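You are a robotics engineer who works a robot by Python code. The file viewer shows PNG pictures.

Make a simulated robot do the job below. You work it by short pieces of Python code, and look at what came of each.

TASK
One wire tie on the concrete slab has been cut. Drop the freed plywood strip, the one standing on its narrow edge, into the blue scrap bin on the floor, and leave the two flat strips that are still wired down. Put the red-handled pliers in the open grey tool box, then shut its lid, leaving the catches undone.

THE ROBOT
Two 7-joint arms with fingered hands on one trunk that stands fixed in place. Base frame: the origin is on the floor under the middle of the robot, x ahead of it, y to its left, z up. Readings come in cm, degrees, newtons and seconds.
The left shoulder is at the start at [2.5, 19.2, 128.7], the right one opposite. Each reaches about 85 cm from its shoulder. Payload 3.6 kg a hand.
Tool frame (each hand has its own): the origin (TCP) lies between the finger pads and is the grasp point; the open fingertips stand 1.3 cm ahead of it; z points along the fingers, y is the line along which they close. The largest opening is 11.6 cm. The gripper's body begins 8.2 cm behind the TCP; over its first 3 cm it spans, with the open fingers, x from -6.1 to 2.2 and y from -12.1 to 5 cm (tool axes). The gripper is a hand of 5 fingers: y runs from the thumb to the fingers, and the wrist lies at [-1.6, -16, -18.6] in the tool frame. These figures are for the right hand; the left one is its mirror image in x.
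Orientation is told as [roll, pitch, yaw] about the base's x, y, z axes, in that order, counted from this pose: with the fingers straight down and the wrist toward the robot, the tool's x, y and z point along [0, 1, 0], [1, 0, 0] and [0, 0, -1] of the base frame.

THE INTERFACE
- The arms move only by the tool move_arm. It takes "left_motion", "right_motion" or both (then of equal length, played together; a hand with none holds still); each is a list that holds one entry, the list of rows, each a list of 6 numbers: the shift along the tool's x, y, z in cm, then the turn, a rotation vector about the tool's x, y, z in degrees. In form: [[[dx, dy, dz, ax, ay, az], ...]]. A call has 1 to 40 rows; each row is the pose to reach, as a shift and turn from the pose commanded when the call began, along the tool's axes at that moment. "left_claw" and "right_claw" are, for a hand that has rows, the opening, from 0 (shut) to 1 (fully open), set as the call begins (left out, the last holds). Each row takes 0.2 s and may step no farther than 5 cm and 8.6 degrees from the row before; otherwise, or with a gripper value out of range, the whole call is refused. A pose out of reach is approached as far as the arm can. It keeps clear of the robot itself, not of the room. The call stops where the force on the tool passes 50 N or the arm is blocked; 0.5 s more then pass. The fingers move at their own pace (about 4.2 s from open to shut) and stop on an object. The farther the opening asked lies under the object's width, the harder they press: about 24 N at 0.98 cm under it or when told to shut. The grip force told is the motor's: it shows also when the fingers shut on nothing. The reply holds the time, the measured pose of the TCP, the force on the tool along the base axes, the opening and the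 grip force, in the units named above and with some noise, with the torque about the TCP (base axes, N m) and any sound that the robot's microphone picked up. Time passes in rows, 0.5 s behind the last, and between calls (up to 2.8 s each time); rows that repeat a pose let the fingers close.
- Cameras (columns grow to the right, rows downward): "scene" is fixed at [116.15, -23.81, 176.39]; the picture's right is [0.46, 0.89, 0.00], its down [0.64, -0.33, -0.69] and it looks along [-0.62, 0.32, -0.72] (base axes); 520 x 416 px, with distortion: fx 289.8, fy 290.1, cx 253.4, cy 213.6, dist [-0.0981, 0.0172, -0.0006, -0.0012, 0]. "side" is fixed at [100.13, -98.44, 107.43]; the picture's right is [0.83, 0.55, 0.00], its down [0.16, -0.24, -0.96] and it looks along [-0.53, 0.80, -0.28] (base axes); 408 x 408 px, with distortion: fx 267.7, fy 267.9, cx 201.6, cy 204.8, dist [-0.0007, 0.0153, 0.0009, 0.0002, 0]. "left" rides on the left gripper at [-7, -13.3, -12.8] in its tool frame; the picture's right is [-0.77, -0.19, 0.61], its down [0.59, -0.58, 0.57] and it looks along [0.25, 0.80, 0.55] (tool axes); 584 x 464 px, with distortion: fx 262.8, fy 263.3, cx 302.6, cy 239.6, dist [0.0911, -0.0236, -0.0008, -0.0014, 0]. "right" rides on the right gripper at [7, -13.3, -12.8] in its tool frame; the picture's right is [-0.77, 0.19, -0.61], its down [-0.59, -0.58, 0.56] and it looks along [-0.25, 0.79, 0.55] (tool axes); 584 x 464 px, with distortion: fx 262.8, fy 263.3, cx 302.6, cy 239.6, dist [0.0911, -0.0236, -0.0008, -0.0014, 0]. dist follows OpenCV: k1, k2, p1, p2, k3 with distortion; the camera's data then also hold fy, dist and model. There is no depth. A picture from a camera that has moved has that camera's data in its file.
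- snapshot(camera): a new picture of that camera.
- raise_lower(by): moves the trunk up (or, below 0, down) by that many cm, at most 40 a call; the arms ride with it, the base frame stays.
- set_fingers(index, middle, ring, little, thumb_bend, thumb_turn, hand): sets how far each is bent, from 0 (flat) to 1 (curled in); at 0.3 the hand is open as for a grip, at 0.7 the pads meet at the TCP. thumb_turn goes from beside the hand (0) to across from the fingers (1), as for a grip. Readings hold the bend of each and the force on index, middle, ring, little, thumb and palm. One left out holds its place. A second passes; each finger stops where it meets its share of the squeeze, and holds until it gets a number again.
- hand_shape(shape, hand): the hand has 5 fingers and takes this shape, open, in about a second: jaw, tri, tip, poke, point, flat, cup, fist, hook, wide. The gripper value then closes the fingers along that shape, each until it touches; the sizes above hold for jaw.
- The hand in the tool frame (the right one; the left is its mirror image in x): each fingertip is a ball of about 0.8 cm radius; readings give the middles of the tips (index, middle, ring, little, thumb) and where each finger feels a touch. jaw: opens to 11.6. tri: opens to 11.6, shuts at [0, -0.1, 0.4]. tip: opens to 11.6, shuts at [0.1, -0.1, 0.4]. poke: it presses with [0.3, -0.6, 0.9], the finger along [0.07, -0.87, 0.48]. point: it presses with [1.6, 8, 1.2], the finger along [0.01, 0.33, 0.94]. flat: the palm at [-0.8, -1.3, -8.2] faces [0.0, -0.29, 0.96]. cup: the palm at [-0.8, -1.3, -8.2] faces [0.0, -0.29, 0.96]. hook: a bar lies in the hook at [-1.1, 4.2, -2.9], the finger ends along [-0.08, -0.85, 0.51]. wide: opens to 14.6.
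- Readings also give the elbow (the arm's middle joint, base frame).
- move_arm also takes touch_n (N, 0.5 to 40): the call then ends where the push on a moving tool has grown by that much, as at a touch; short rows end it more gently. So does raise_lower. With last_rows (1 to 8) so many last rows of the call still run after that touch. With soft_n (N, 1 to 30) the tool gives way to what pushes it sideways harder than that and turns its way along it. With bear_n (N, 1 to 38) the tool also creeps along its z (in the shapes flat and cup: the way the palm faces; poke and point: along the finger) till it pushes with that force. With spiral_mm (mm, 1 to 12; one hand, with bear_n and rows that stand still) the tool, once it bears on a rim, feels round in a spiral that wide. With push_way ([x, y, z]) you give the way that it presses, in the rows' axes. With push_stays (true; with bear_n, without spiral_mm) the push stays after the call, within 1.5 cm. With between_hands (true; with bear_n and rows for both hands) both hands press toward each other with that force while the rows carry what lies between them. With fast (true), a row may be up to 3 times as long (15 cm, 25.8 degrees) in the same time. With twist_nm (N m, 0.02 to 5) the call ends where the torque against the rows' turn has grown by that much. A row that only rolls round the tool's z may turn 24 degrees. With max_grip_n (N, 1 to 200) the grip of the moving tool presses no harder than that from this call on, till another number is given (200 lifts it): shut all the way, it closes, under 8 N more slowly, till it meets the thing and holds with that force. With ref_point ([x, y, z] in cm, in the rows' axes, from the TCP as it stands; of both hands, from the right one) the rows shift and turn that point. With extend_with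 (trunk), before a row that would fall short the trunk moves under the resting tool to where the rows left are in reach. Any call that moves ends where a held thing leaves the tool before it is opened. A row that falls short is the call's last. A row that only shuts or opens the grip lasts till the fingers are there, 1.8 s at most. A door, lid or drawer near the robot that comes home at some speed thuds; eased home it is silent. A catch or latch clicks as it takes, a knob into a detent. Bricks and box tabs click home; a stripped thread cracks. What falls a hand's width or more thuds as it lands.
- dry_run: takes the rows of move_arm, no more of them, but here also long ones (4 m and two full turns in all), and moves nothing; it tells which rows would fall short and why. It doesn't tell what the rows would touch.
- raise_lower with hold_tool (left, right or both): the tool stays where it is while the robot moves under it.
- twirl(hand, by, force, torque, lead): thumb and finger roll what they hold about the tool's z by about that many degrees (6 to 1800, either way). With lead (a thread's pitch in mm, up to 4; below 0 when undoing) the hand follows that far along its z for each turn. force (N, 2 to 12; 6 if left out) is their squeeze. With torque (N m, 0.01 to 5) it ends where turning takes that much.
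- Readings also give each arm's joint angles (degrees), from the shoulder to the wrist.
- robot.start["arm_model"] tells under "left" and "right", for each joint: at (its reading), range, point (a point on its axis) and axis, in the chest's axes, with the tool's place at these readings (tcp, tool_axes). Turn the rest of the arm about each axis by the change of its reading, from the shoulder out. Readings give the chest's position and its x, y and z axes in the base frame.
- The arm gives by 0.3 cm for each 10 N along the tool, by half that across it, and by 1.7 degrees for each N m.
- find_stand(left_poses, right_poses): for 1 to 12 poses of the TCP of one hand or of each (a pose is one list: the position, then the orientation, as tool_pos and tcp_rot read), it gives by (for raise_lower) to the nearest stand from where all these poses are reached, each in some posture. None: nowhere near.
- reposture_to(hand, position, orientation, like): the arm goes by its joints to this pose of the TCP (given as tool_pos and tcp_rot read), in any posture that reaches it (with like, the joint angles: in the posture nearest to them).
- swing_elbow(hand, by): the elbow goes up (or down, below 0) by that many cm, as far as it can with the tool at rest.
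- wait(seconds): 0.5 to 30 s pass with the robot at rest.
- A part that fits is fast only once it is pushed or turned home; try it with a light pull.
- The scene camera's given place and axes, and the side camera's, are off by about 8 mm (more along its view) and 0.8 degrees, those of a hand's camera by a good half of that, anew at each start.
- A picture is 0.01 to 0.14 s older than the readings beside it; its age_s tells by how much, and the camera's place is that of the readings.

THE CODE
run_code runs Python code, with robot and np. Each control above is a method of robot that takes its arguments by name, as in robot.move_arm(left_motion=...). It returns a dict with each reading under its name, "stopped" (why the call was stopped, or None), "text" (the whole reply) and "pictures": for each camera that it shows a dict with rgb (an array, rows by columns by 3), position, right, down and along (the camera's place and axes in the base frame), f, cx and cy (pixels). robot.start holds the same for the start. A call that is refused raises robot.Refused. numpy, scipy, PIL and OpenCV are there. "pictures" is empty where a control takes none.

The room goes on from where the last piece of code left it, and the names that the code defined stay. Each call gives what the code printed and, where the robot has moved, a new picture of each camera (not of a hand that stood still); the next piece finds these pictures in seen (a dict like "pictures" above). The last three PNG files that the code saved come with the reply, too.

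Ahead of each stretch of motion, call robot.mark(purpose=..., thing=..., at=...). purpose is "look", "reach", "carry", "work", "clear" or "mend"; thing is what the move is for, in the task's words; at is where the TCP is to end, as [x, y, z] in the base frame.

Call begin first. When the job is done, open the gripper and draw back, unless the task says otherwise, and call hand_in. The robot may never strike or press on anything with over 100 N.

Request:
begin()

```text
The code runs in /workdir/runs/start0.
t: 0.0
left_tool_pos: [31.04, 43.45, 129.6]
left_tcp_rot: [0.0, -0.1, 0.1]
left_force: [0.2, 0.2, -0.4]
left_moment: [-0.01, -0.04, 0.0]
left_grip_width: 11.57
left_grip_force: 0.1
left_shape: jaw
left_bend: [0.3, 0.3, 0.3, 0.3, 0.3, 0.98]
left_finger forces: [0.1, 0.0, 0.0, 0.0, 0.1, 0.0]
left_fingertips: [[-0.91, 6.62, 0.49], [1.01, 6.61, 0.56], [2.79, 6.69, 0.03], [4.41, 6.58, -2.02], [0.07, -6.7, 0.4]]
left_joint angles: [-18.2, 76.5, 75.0, 121.0, 93.6, -97.2, 16.0]
left_elbow: [-1.06, 49.88, 124.62]
right_tool_pos: [59.83, 1.3, 132.55]
right_tcp_rot: [0.0, 0.0, 0.1]
right_force: [0.4, -0.6, -0.2]
right_moment: [0.02, 0.02, -0.02]
right_grip_width: 11.6
right_grip_force: 0.1
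right_shape: jaw
right_bend: [0.3, 0.3, 0.3, 0.3, 0.3, 0.98]
right_finger forces: [0.0, 0.0, 0.0, 0.0, 0.0, 0.0]
right_fingertips: [[0.84, 6.62, 0.48], [-1.05, 6.69, 0.51], [-2.78, 6.67, 0.05], [-4.42, 6.61, -2.02], [-0.01, -6.65, 0.4]]
right_joint angles: [106.8, 42.0, -63.6, 88.0, -115.2, 88.8, -112.7]
right_elbow: [33.47, -25.86, 142.38]
trunk travel left (down, up): [-47.9, 28.3]
chest position: [1.18, 0.05, 128.66]
chest axes: [[0.9993, 0.0, -0.0379], [0.0, 1.0, -0.0003], [0.0379, 0.0003, 0.9993]]
at 0 s; pictures: scene, right, left, side
```

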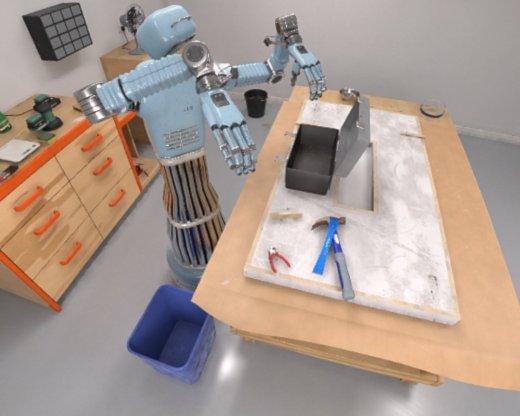

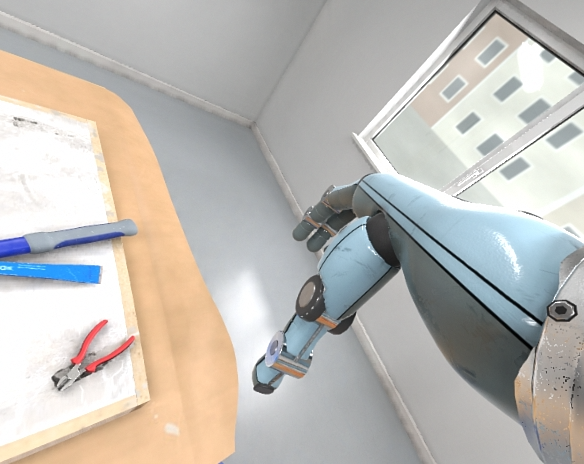

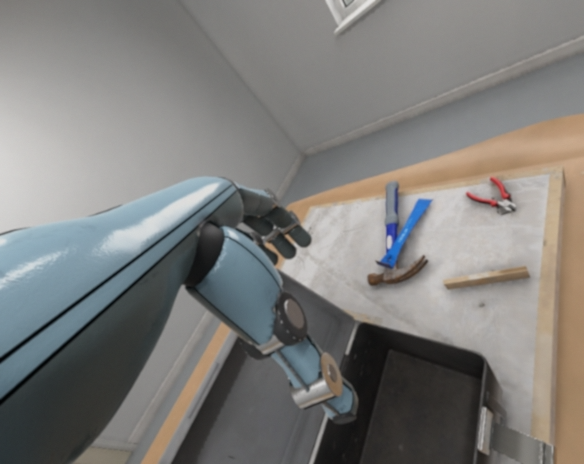

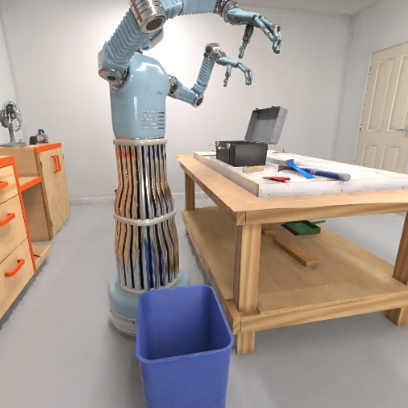

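```python
import cv2, json
from PIL import Image
S=robot.start
print(S.keys())
P=S['pictures']
for k,v in P.items():
    print(k,{a:(b if a!='rgb' else b.shape) for a,b in v.items()})
print(json.dumps(S['arm_model'],default=str))
def up(img,box,s,name):
    x0,y0,x1,y1=box
    im=Image.fromarray(np.asarray(img).astype(np.uint8)[y0:y1,x0:x1]).resize(((x1-x0)*s,(y1-y0)*s),Image.BICUBIC)
    im.save(name)
up(P['scene']['rgb'],(230,70,480,340),4,'a.png')
up(P['side']['rgb'],(170,90,408,230),5,'b.png')
up(P['left']['rgb'],(290,150,584,464),4,'c.png')
```

```text
dict_keys(['stopped', 'text', 't', 'left_tool_pos', 'left_tcp_rot', 'left_force', 'left_moment', 'left_grip_width', 'left_grip_force', 'left_shape', 'left_bend', 'left_finger forces', 'left_fingertips', 'left_joint angles', 'left_elbow', 'right_tool_pos', 'right_tcp_rot', 'right_force', 'right_moment', 'right_grip_width', 'right_grip_force', 'right_shape', 'right_bend', 'right_finger forces', 'right_fingertips', 'right_joint angles', 'right_elbow', 'trunk travel left (down, up)', 'chest position', 'chest axes', 'pictures', 'arm_model'])
scene {'position': array([116.15, -23.81, 176.39]), 'right': array([0.4555, 0.8902, 0.    ]), 'down': array([ 0.6426, -0.3288, -0.6921]), 'along': array([-0.6161,  0.3153, -0.7218]), 'f': 289.8, 'cx': 253.4, 'cy': 213.6, 'fy': 290.1, 'dist': array([-0.0981,  0.0172, -0.0006, -0.0012,  0.    ]), 'model': 'radial', 'age_s': 0.048, 'rgb': (416, 520, 3)}
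right {'position': array([ 46.51,   8.39, 145.29]), 'right': array([ 0.1888, -0.7686,  0.6113]), 'down': array([-0.577 , -0.5905, -0.5642]), 'along': array([ 0.7946, -0.2462, -0.555 ]), 'f': 262.8, 'cx': 302.6, 'cy': 239.6, 'fy': 263.3, 'dist': array([ 0.0911, -0.0236, -0.0008, -0.0014,  0.    ]), 'model': 'radial', 'age_s': 0.038, 'rgb': (464, 584, 3)}
left {'position': array([ 17.67,  36.57, 142.32]), 'right': array([-0.1885, -0.769 , -0.6107]), 'down': array([-0.5775,  0.5898, -0.5645]), 'along': array([ 0.7943,  0.2464, -0.5553]), 'f': 262.8, 'cx': 302.6, 'cy': 239.6, 'fy': 263.3, 'dist': array([ 0.0911, -0.0236, -0.0008, -0.0014,  0.    ]), 'model': 'radial', 'age_s': 0.027, 'rgb': (464, 584, 3)}
side {'position': array([100.13, -98.44, 107.43]), 'right': array([0.835 , 0.5502, 0.    ]), 'down': array([ 0.1553, -0.2356, -0.9594]), 'along': array([-0.5279,  0.8011, -0.2822]), 'f': 267.7, 'cx': 201.6, 'cy': 204.8, 'fy': 267.9, 'dist': array([-0.0007,  0.0153,  0.0009,  0.0002,  0.    ]), 'model': 'radial', 'age_s': 0.041, 'rgb': (408, 408, 3)}
{"left": {"at": [-18.2, 76.53, 74.99, 121.05, 93.58, -97.16, 16.02], "range": [[-66.0, 170.0], [-23.0, 147.0], [-147.0, 147.0], [2.0, 144.0], [-164.0, 164.0], [-115.0, 115.0], [-172.0, 172.0]], "point": [[1.97, 12.42, 0.02], [1.34, 19.19, 0.11], [-0.15, 28.22, -1.84], [-2.15, 50.06, -3.99], [2.96, 50.33, 4.22], [13.04, 44.96, 20.12], [17.27, 44.97, 16.6]], "axis": [[0.0001, -0.9552, -0.2958], [0.9501, 0.0924, -0.2981], [0.1592, -0.965, 0.2083], [0.8481, 0.0257, -0.5292], [-0.5151, 0.2742, -0.8121], [-0.1769, -0.9611, -0.2123], [-0.7679, -0.0001, 0.6405]], "slides": [false, false, false, false, false, false, false], "tcp": [29.75, 43.35, 2.11], "tool_axes": [[0.0001, 1.0, 0.0003], [0.9993, -0.0001, 0.0378], [0.0378, 0.0003, -0.9993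]]}, "right": {"at": [106.8, 42.0, -63.62, 87.97, -115.21, 88.83, -112.69], "range": [[-66.0, 170.0], [-23.0, 147.0], [-147.0, 147.0], [2.0, 144.0], [-164.0, 164.0], [-115.0, 115.0], [-172.0, 172.0]], "point": [[1.97, -12.5, 0.01], [3.89, -18.54, 2.48], [12.03, -21.57, 5.99], [31.68, -25.91, 14.96], [36.6, -18.44, 18.64], [41.73, -0.38, 24.19], [45.95, -0.37, 20.67]], "axis": [[-0.0001, -0.9554, 0.2952], [0.2893, -0.2826, -0.9146], [0.8688, -0.3235, 0.3748], [-0.4377, -0.1481, 0.8868], [0.2621, 0.9225, 0.2834], [-0.5917, 0.3856, -0.708], [0.7676, 0.001, -0.641]], "slides": [false, false, false, false, false, false, false], "tcp": [58.42, 1.27, 6.17], "tool_axes": [[-0.0009, 1.0, 0.0005], [0.9993, 0.0008, 0.0373], [0.0373, 0.0005, -0.9993]]}}
at 0 s; pictures: a.png, b.png, c.png
```

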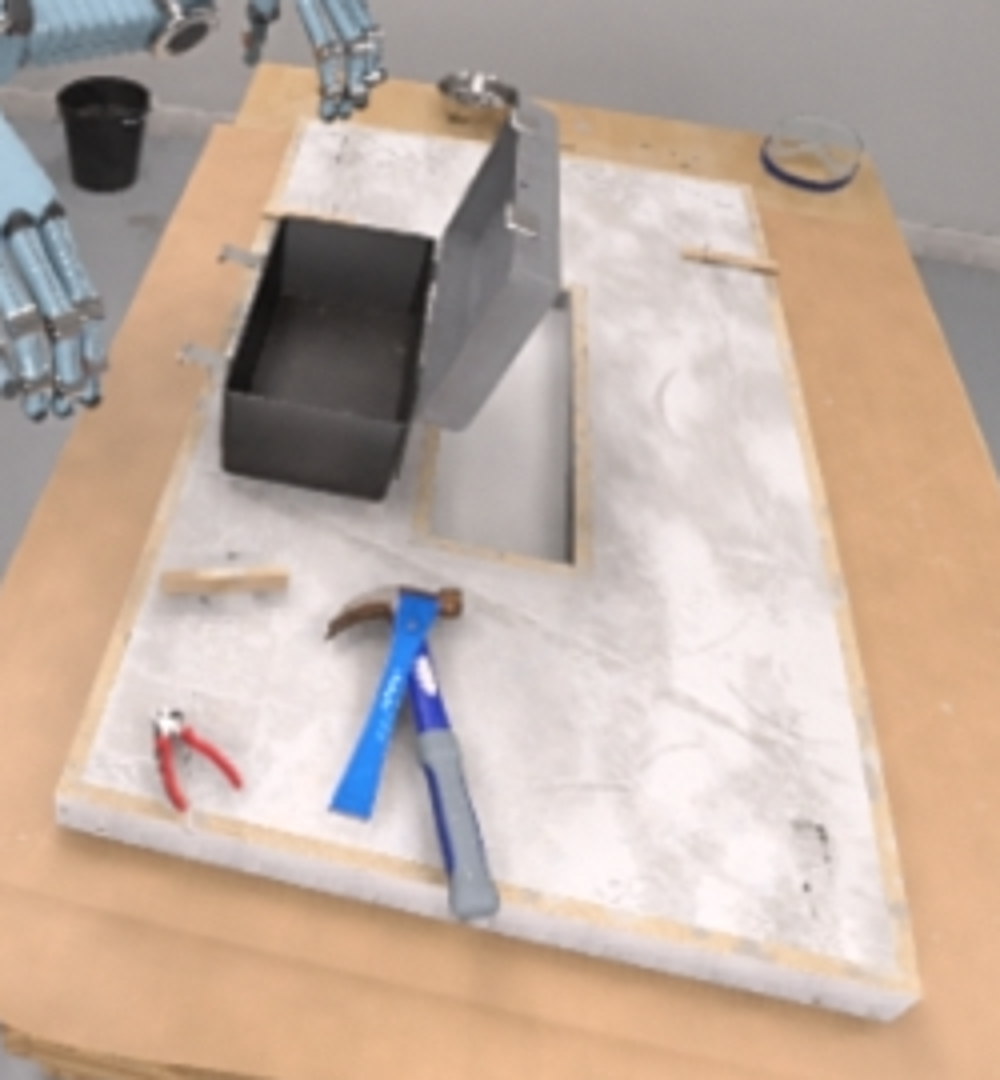

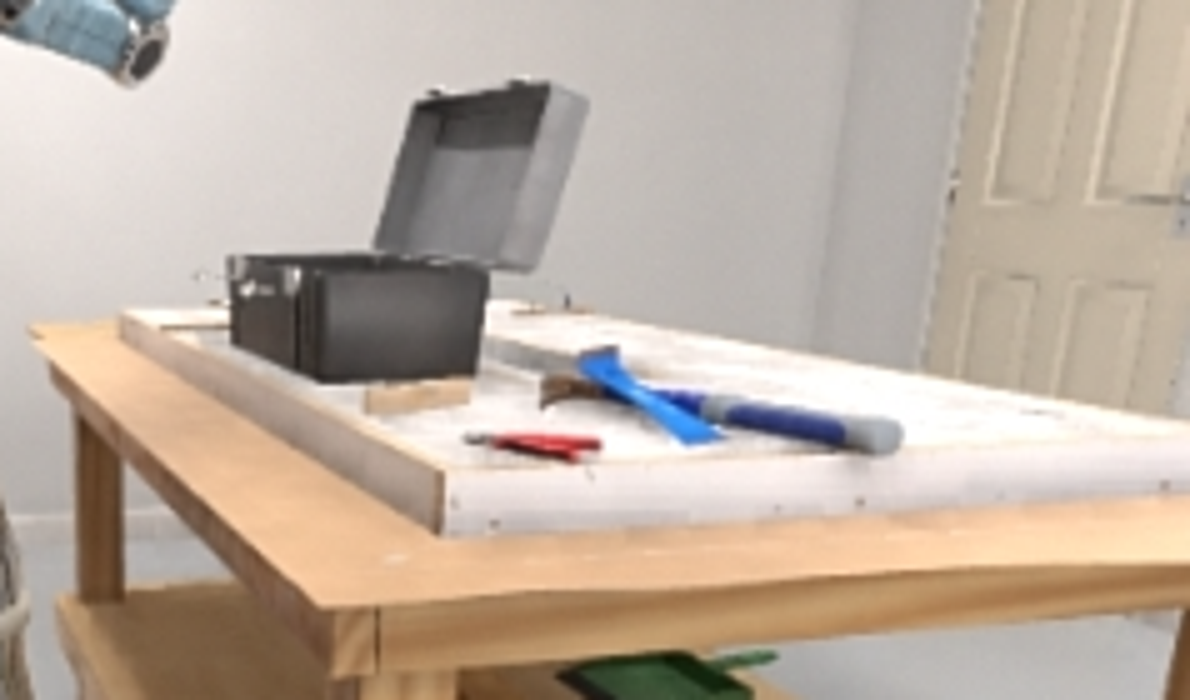

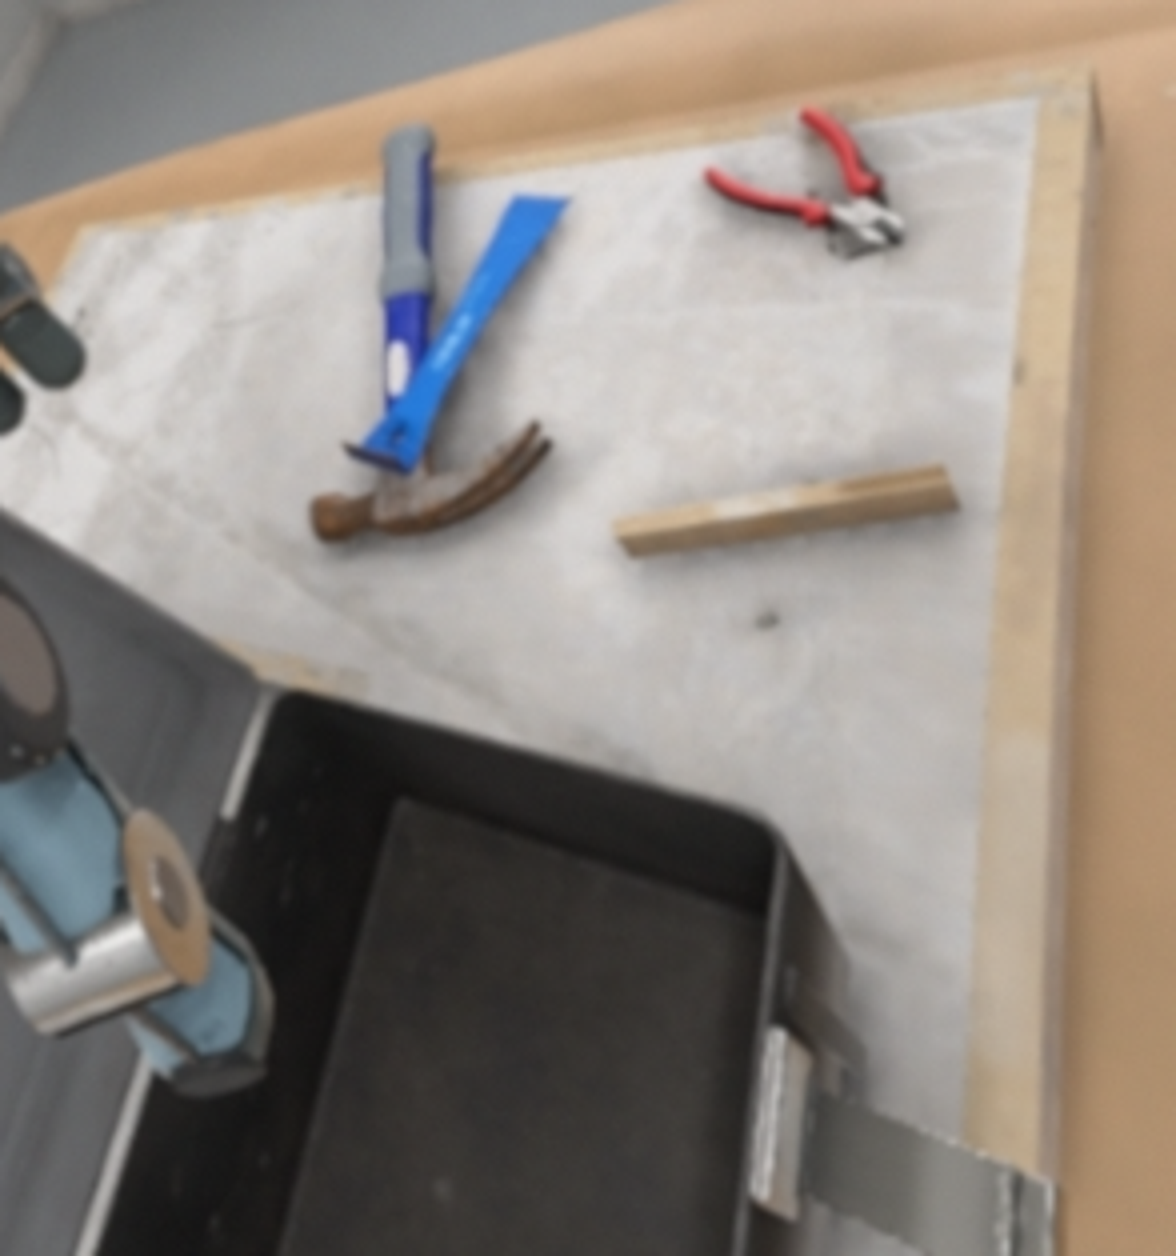

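```python
def KD(c):
    K=np.array([[c['f'],0,c['cx']],[0,c.get('fy',c['f']),c['cy']],[0,0,1.]])
    return K,np.array(c['dist'],float)
def RC(c): return np.array([c['right'],c['down'],c['along']],float)
def ray(c,uv):
    K,D=KD(c)
    p=cv2.undistortPointsIter(np.array([[uv]],float),K,D,None,None,(3,100,1e-9))[0,0]
    d=RC(c).T@np.array([p[0],p[1],1]); return np.array(c['position'],float),d/np.linalg.norm(d)
def proj(c,X):
    K,D=KD(c); X=np.atleast_2d(np.array(X,float))
    Y=(X-np.array(c['position']))@RC(c).T
    return cv2.projectPoints(Y,np.zeros(3),np.zeros(3),K,D)[0][:,0,:]
def onz(c,uv,z):
    o,d=ray(c,uv); return o+d*(z-o[2])/d[2]
def tri(obs):
    A=np.zeros((3,3));b=np.zeros(3);R=[]
    for c,uv in obs:
        o,d=ray(c,uv);M=np.eye(3)-np.outer(d,d);A+=M;b+=M@o;R.append((o,M))
    X=np.linalg.solve(A,b)
    return X.round(2),[round(float(np.linalg.norm(M@(X-o))),2) for o,M in R]
np.set_printoptions(suppress=True,precision=2,linewidth=150)
sc,sd,L0,R0=P['scene'],P['side'],P['left'],P['right']
def A(u,v): return (230+(u+.5)/4-.5,70+(v+.5)/4-.5)
def B(u,v): return (170+(u+.5)/5-.5,90+(v+.5)/5-.5)
def C(u,v): return (290+(u+.5)/4-.5,150+(v+.5)/4-.5)
print('slab corner',tri([(sc,A(57,795)),(sd,B(442,472)),(L0,C(1092,66)),(R0,(150,400))]))
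print('strip top near end',tri([(sc,A(162,573)),(sd,B(367,388)),(L0,C(945,470))]))
print('strip top far end',tri([(sc,A(289,570)),(sd,B(470,379)),(L0,C(615,528))]))
print('pliers h1',tri([(sc,A(184,810)),(sd,B(578,458)),(L0,C(806,112)),(R0,(133,338))]))
print('pliers h2',tri([(sc,A(241,787)),(sd,B(600,443)),(L0,C(708,175)),(R0,(106,321))]))
print('box corner near-right top',tri([(sc,A(224,392)),(sd,B(312,268)),(L0,C(780,820))]))
print('box corner far-right top',tri([(sc,A(408,425)),(sd,B(490,268)),(L0,C(280,688))]))
up(R0['rgb'],(0,200,200,464),5,'a.png')
up(sc['rgb'],(255,195,325,285),12,'b.png')
up(sd['rgb'],(230,150,320,200),12,'c.png')
```

```text
slab corner (array([62.54,  0.09, 85.84]), [0.44, 0.74, 0.35, 1.26])
strip top near end (array([45.28, 20.95, 88.85]), [0.86, 0.62, 0.57])
strip top far end (array([50.94, 32.94, 88.78]), [0.82, 0.73, 0.32])
pliers h1 (array([69.92,  9.13, 86.61]), [0.62, 0.58, 0.1, 0.84])
pliers h2 (array([70.16, 14.88, 86.79]), [0.51, 0.52, 0.34, 0.99])
box corner near-right top (array([32.27, 35.43, 98.96]), [0.52, 0.66, 0.98])
box corner far-right top (array([46.32, 49.74, 98.87]), [0.73, 0.7, 0.36])
at 0 s; pictures: a.png, b.png, c.png
```

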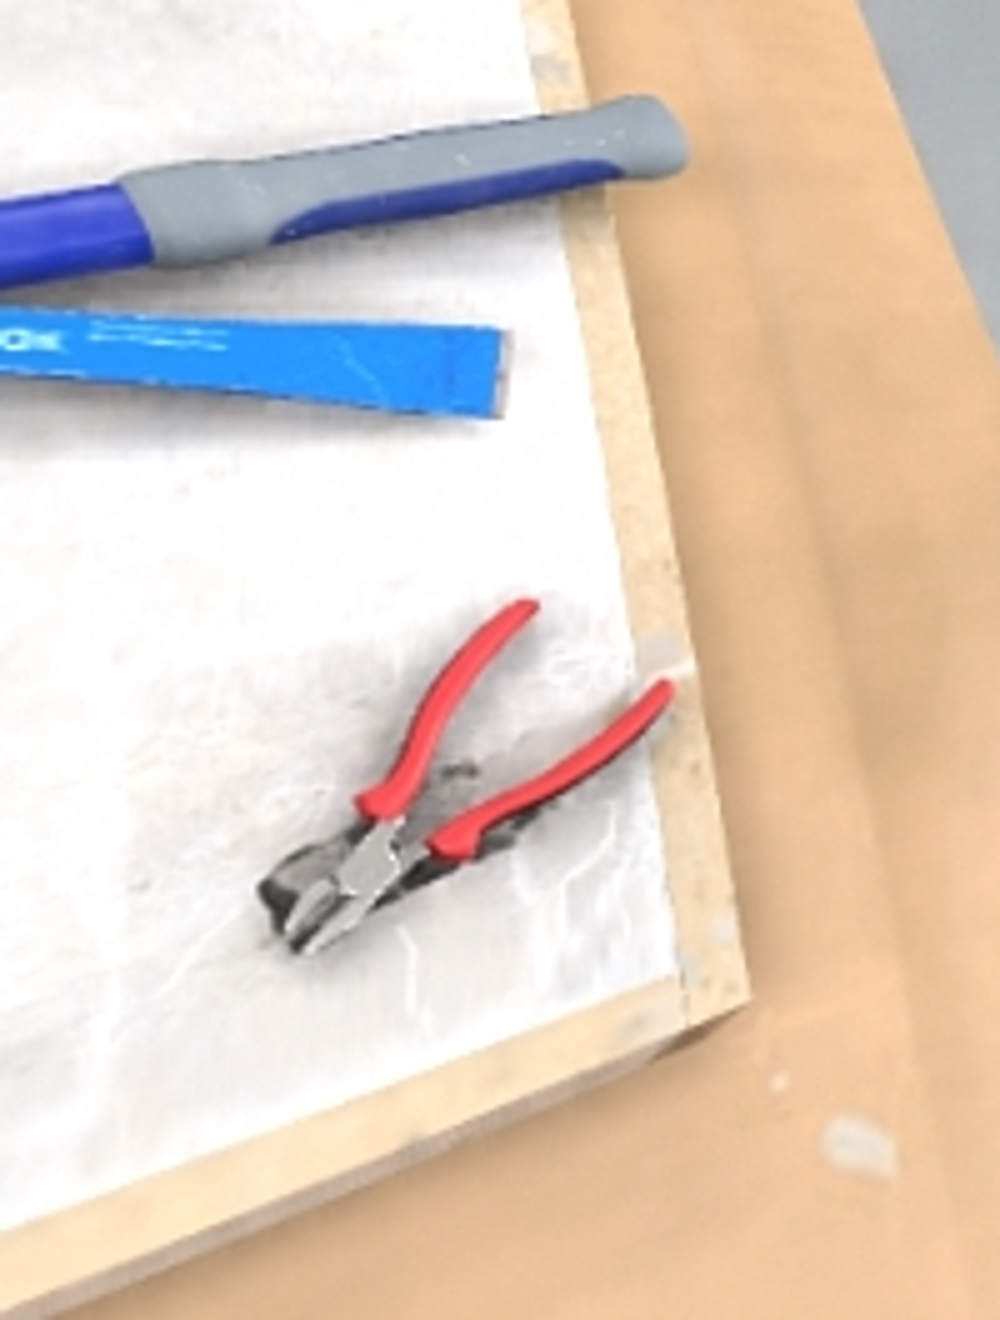

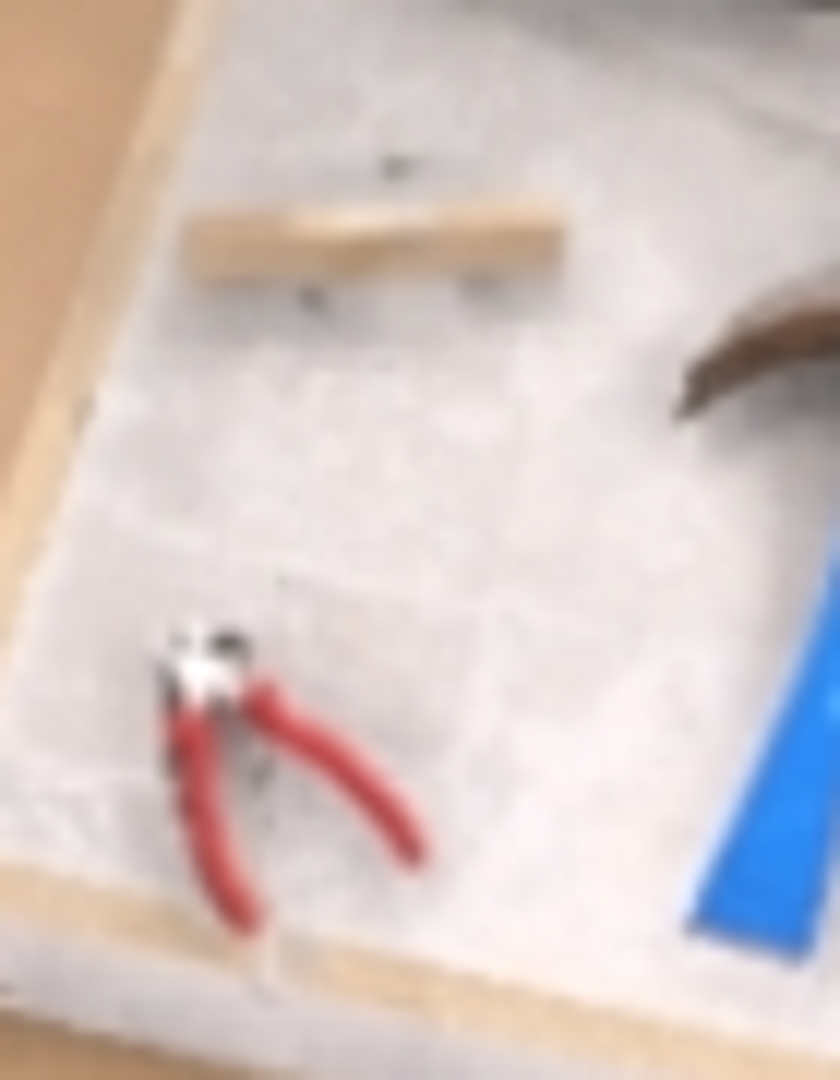

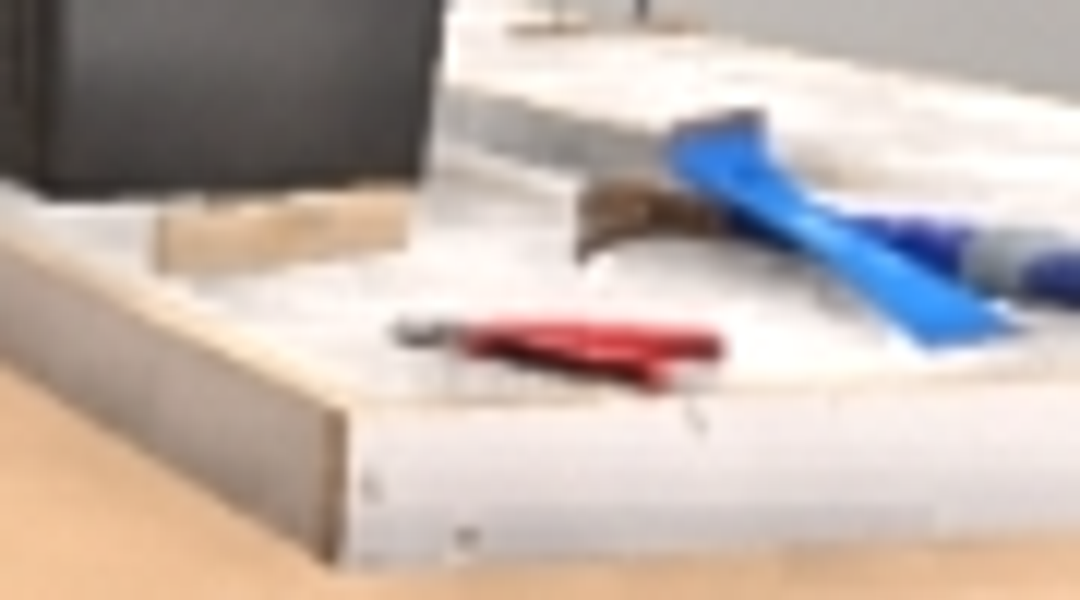

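```python
def snap(cam,n=1):
    ims=[]
    for i in range(n):
        r=robot.snapshot(camera=cam); c=r['pictures'][cam]; ims.append(c['rgb'].astype(float))
    c=dict(c); c['rgb']=np.mean(ims,0).round().astype(np.uint8); return c
sc=snap('scene',6); sd=snap('side',6); L0=snap('left',6); R0=snap('right',4)
def ortho(c,z,xr,yr,s,grid=5):
    # picture: up = +x, left = +y
    xs=np.arange(xr[1],xr[0],-1/s); ys=np.arange(yr[1],yr[0],-1/s)
    X,Y=np.meshgrid(xs,ys,indexing='ij')
    Pw=np.stack([X.ravel(),Y.ravel(),np.full(X.size,z)],1)
    Yc=(Pw-np.array(c['position']))@RC(c).T
    xn=Yc[:,0]/Yc[:,2]; yn=Yc[:,1]/Yc[:,2]; r2=xn**2+yn**2
    K,D=KD(c); k=1+D[0]*r2+D[1]*r2**2
    u=K[0,0]*(xn*k+2*D[2]*xn*yn+D[3]*(r2+2*xn**2))+K[0,2]; v=K[1,1]*(yn*k+D[2]*(r2+2*yn**2)+2*D[3]*xn*yn)+K[1,2]
    bad=(Yc[:,2]<=0)|(r2>3); u[bad]=-10
    im=cv2.remap(np.ascontiguousarray(c['rgb']),u.reshape(X.shape).astype(np.float32),v.reshape(X.shape).astype(np.float32),cv2.INTER_CUBIC)
    ov=im.copy()
    for x in range(int(np.ceil(xr[0]/grid)*grid),int(xr[1])+1,grid):
        r=int(round((xr[1]-x)*s)); cv2.line(ov,(0,r),(im.shape[1],r),(0,160,0),1); cv2.putText(im,str(x),(2,r-2),0,.4,(255,0,0),1);cv2.putText(ov,str(x),(2,r-2),0,.4,(255,0,0),1)
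    for y in range(int(np.ceil(yr[0]/grid)*grid),int(yr[1])+1,grid):
        r=int(round((yr[1]-y)*s)); cv2.line(ov,(r,0),(r,im.shape[0]),(0,160,0),1); cv2.putText(im,str(y),(r+2,12),0,.4,(255,0,0),1);cv2.putText(ov,str(y),(r+2,12),0,.4,(255,0,0),1)
    return cv2.addWeighted(im,.65,ov,.35,0)
def save(im,n): Image.fromarray(im).save(n)
save(ortho(sc,86,(-30,130),(-40,150),5,10),'a.png')
save(np.hstack([ortho(c,86,(35,85),(-5,45),10) for c in (sc,L0,R0)]),'b.png')
up(sc['rgb'],(100,260,260,400),6,'c.png')
```

```text
at 0 s; pictures: a.png, b.png, c.png
```

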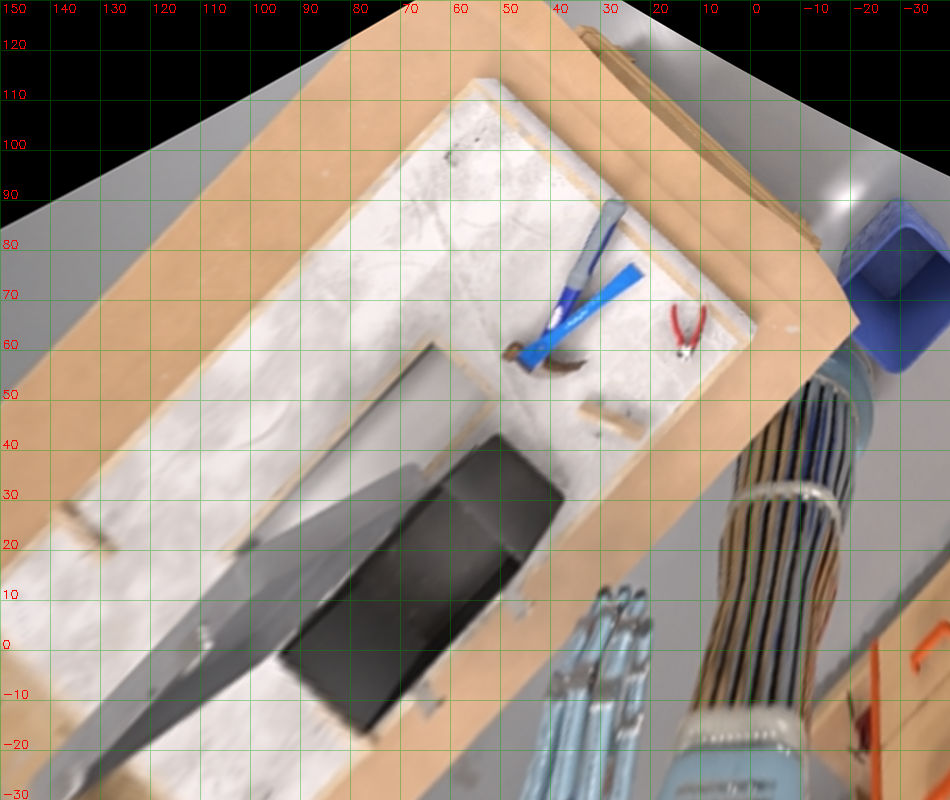

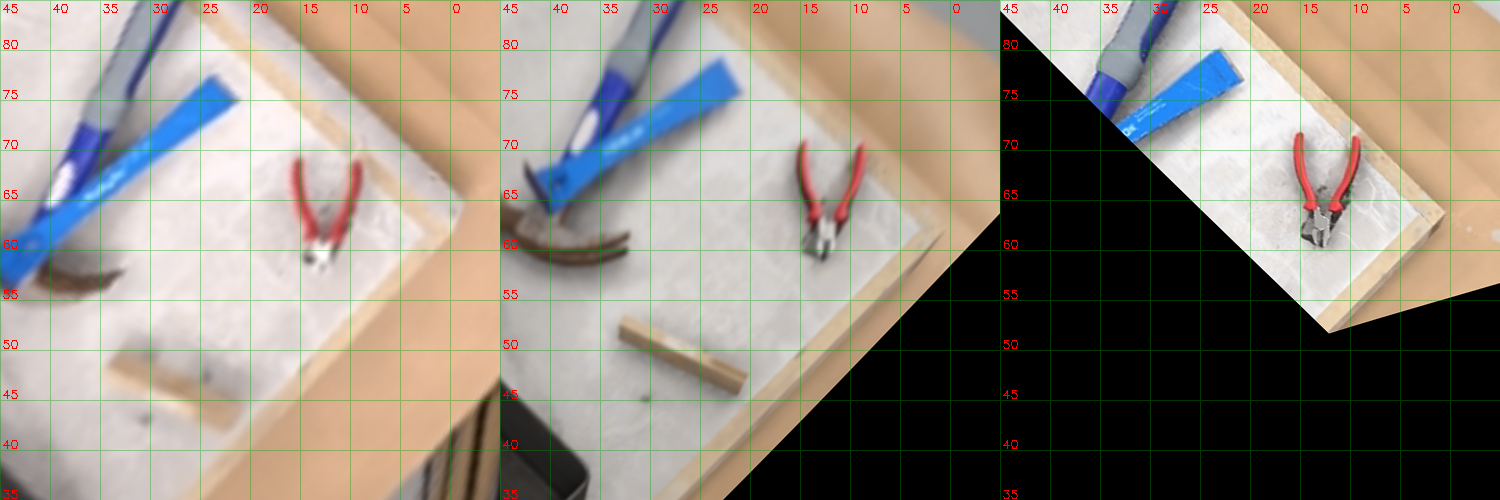

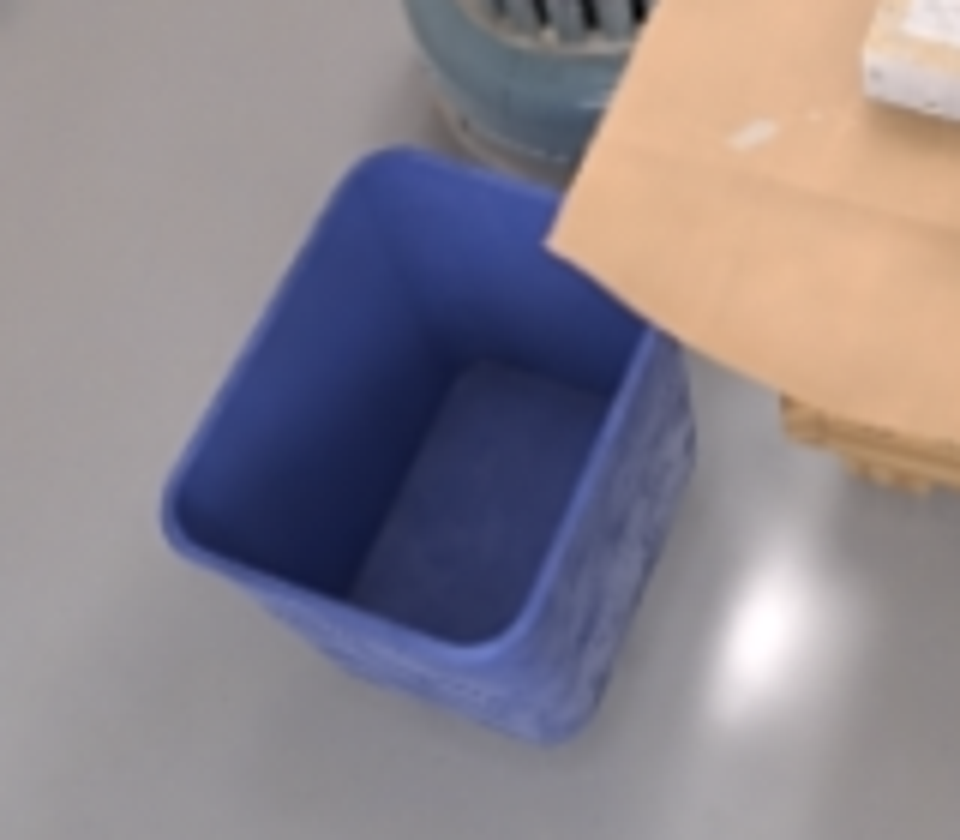

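```python
up(sd['rgb'],(120,270,260,408),7,'a.png')
up(sd['rgb'],(190,95,300,185),11,'b.png')
up(sc['rgb'],(270,85,385,205),9,'c.png')
```

```text
at 0 s; pictures: a.png, b.png, c.png
```

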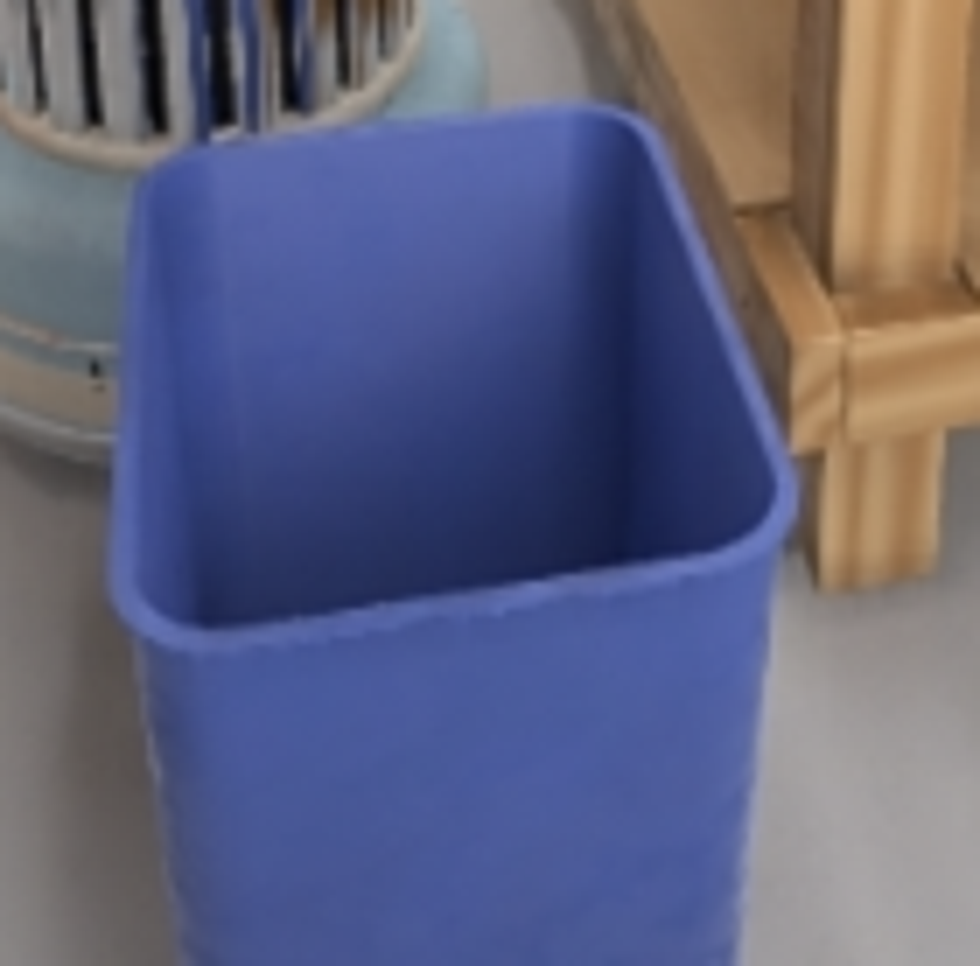

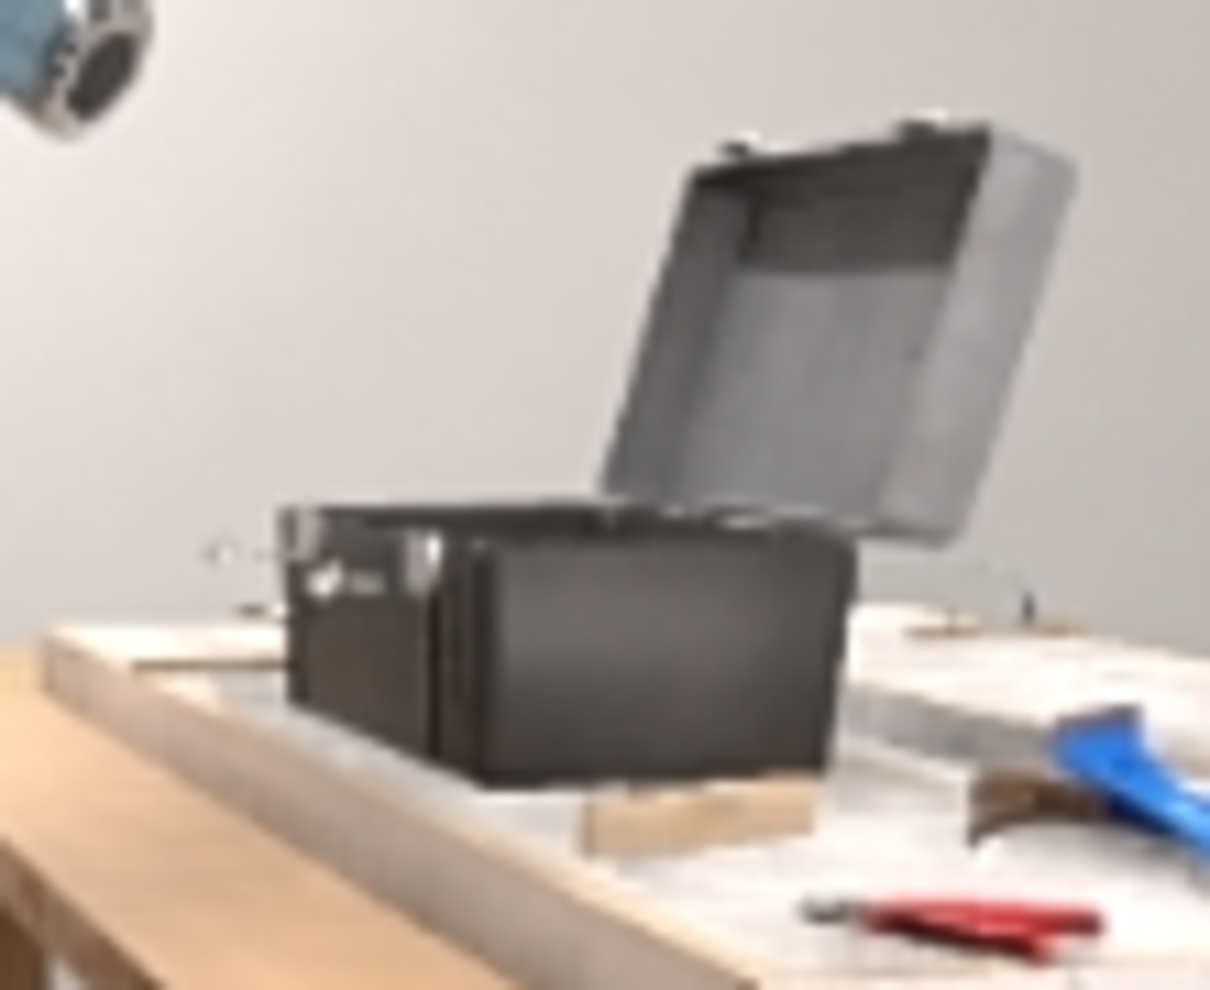

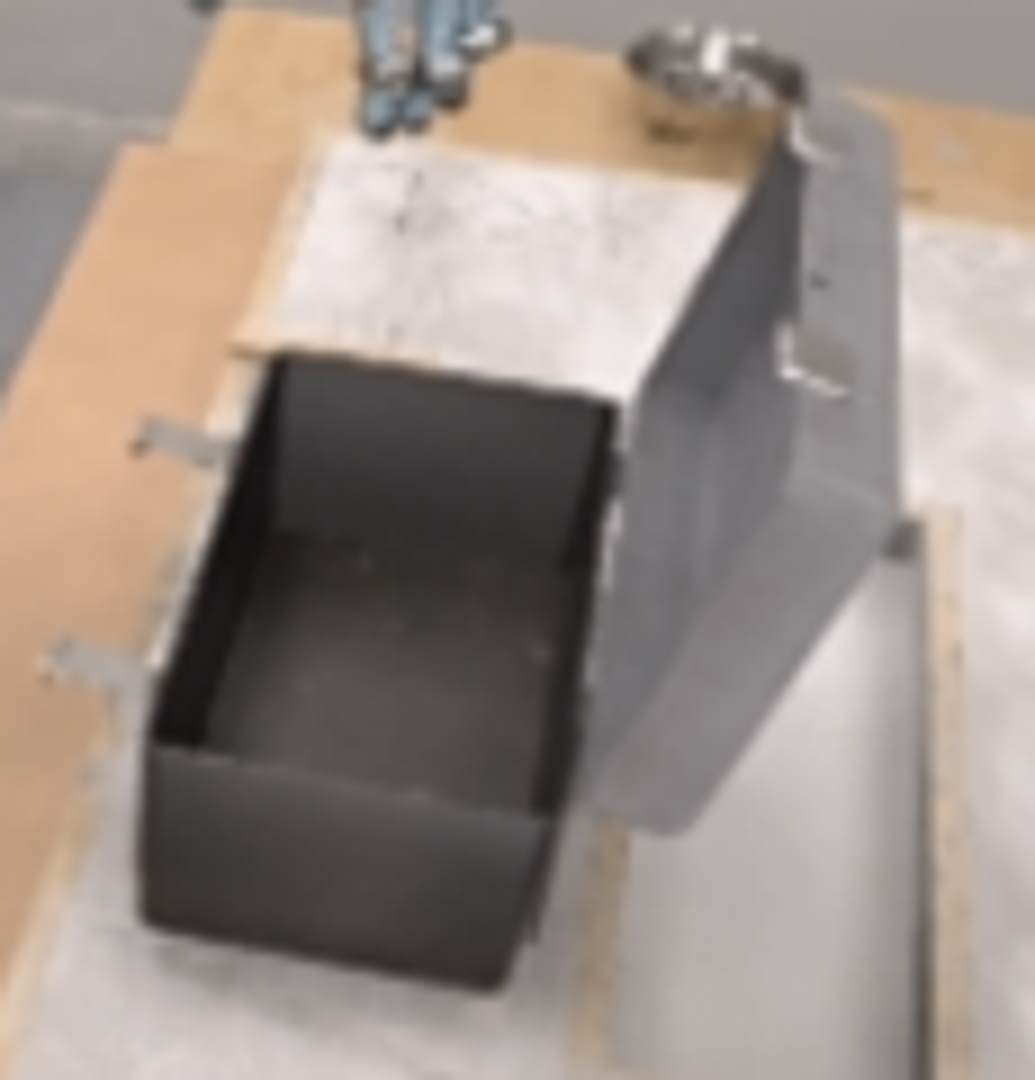

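```python
def M(x0,y0,s): return lambda u,v:(x0+(u+.5)/s-.5,y0+(v+.5)/s-.5)
a=M(120,270,7); b=M(190,95,11); c=M(270,85,9); e=M(100,260,6)
print('bin',tri([(sc,e(385,152)),(sd,a(160,165))]),tri([(sc,e(170,530)),(sd,a(140,625))]),tri([(sc,e(497,650)),(sd,a(780,525))]))
print('box front-left top',tri([(sc,c(280,352)),(sd,b(282,508))]))
print('box back-left top',tri([(sc,c(620,400)),(sd,b(600,503))]))
print('box front-right top',tri([(sc,c(150,738)),(sd,b(485,546))]))
print('box back-right top',tri([(sc,c(555,820)),(sd,b(853,540))]))
print('box front-right bot',tri([(sc,c(143,918)),(sd,b(485,788))]))
print('box back-right bot',tri([(sc,c(500,992)),(sd,b(826,775))]))
print('lid rim top right',tri([(sc,c(793,480)),(sd,b(990,128))]))
print('lid back top right',tri([(sc,c(890,510)),(sd,b(1075,160))]))
print('lid back bot right',tri([(sc,c(680,835)),(sd,b(955,542))]))
print('lid rim top left',tri([(sc,c(800,95)),(sd,b(692,172))]))
print('lid hook R',tri([(sc,c(790,350)),(sd,b(915,125))]))
print('lid hook L',tri([(sc,c(800,130)),(sd,b(735,147))]))
print('catch R tip',tri([(sc,c(55,660)),(sd,b(325,580))]))
print('catch L tip',tri([(sc,c(140,432)),(sd,b(218,552))]))
print('paper corner',tri([(sc,e(547,243)),(sd,B(320,607))]))
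save(ortho(sc,99,(-10,70),(20,100),10,5),'a.png')
save(np.hstack([ortho(k,45,(10,80),(-70,0),8,5) for k in (sc,sd)]),'b.png')
up(L0['rgb'],(100,230,584,464),3,'c.png')
```

```text
bin (array([ 25.39, -30.72,  40.21]), [0.32, 0.32]) (array([ 50.01, -55.28,  40.78]), [0.41, 0.41]) (array([ 69.61, -35.04,  40.36]), [0.01, 0.01])
box front-left top (array([ 3.66, 63.02, 98.57]), [1.25, 1.25])
box back-left top (array([18.12, 77.29, 98.9 ]), [1.72, 1.72])
box front-right top (array([31.56, 36.34, 98.35]), [0.81, 0.81])
box back-right top (array([45.5 , 50.39, 98.28]), [0.68, 0.68])
box front-right bot (array([31.5 , 37.15, 86.23]), [0.91, 0.91])
box back-right bot (array([44.7 , 50.45, 86.29]), [0.86, 0.86])
lid rim top right (array([ 49.6 ,  55.14, 118.11]), [0.46, 0.46])
lid back top right (array([ 52.47,  58.81, 116.9 ]), [0.9, 0.9])
lid back bot right (array([49.09, 55.26, 98.1 ]), [0.8, 0.8])
lid rim top left (array([ 22.05,  81.  , 118.51]), [1.26, 1.26])
lid hook R (array([ 43.22,  60.84, 119.14]), [1.06, 1.06])
lid hook L (array([ 26.79,  76.31, 119.51]), [1.18, 1.18])
catch R tip (array([21.88, 36.91, 96.43]), [1.07, 1.07])
catch L tip (array([ 5.34, 52.53, 96.65]), [1.43, 1.43])
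paper corner (array([ 62.29, -21.64,  80.29]), [0.01, 0.01])
at 0 s; pictures: a.png, b.png, c.png
```

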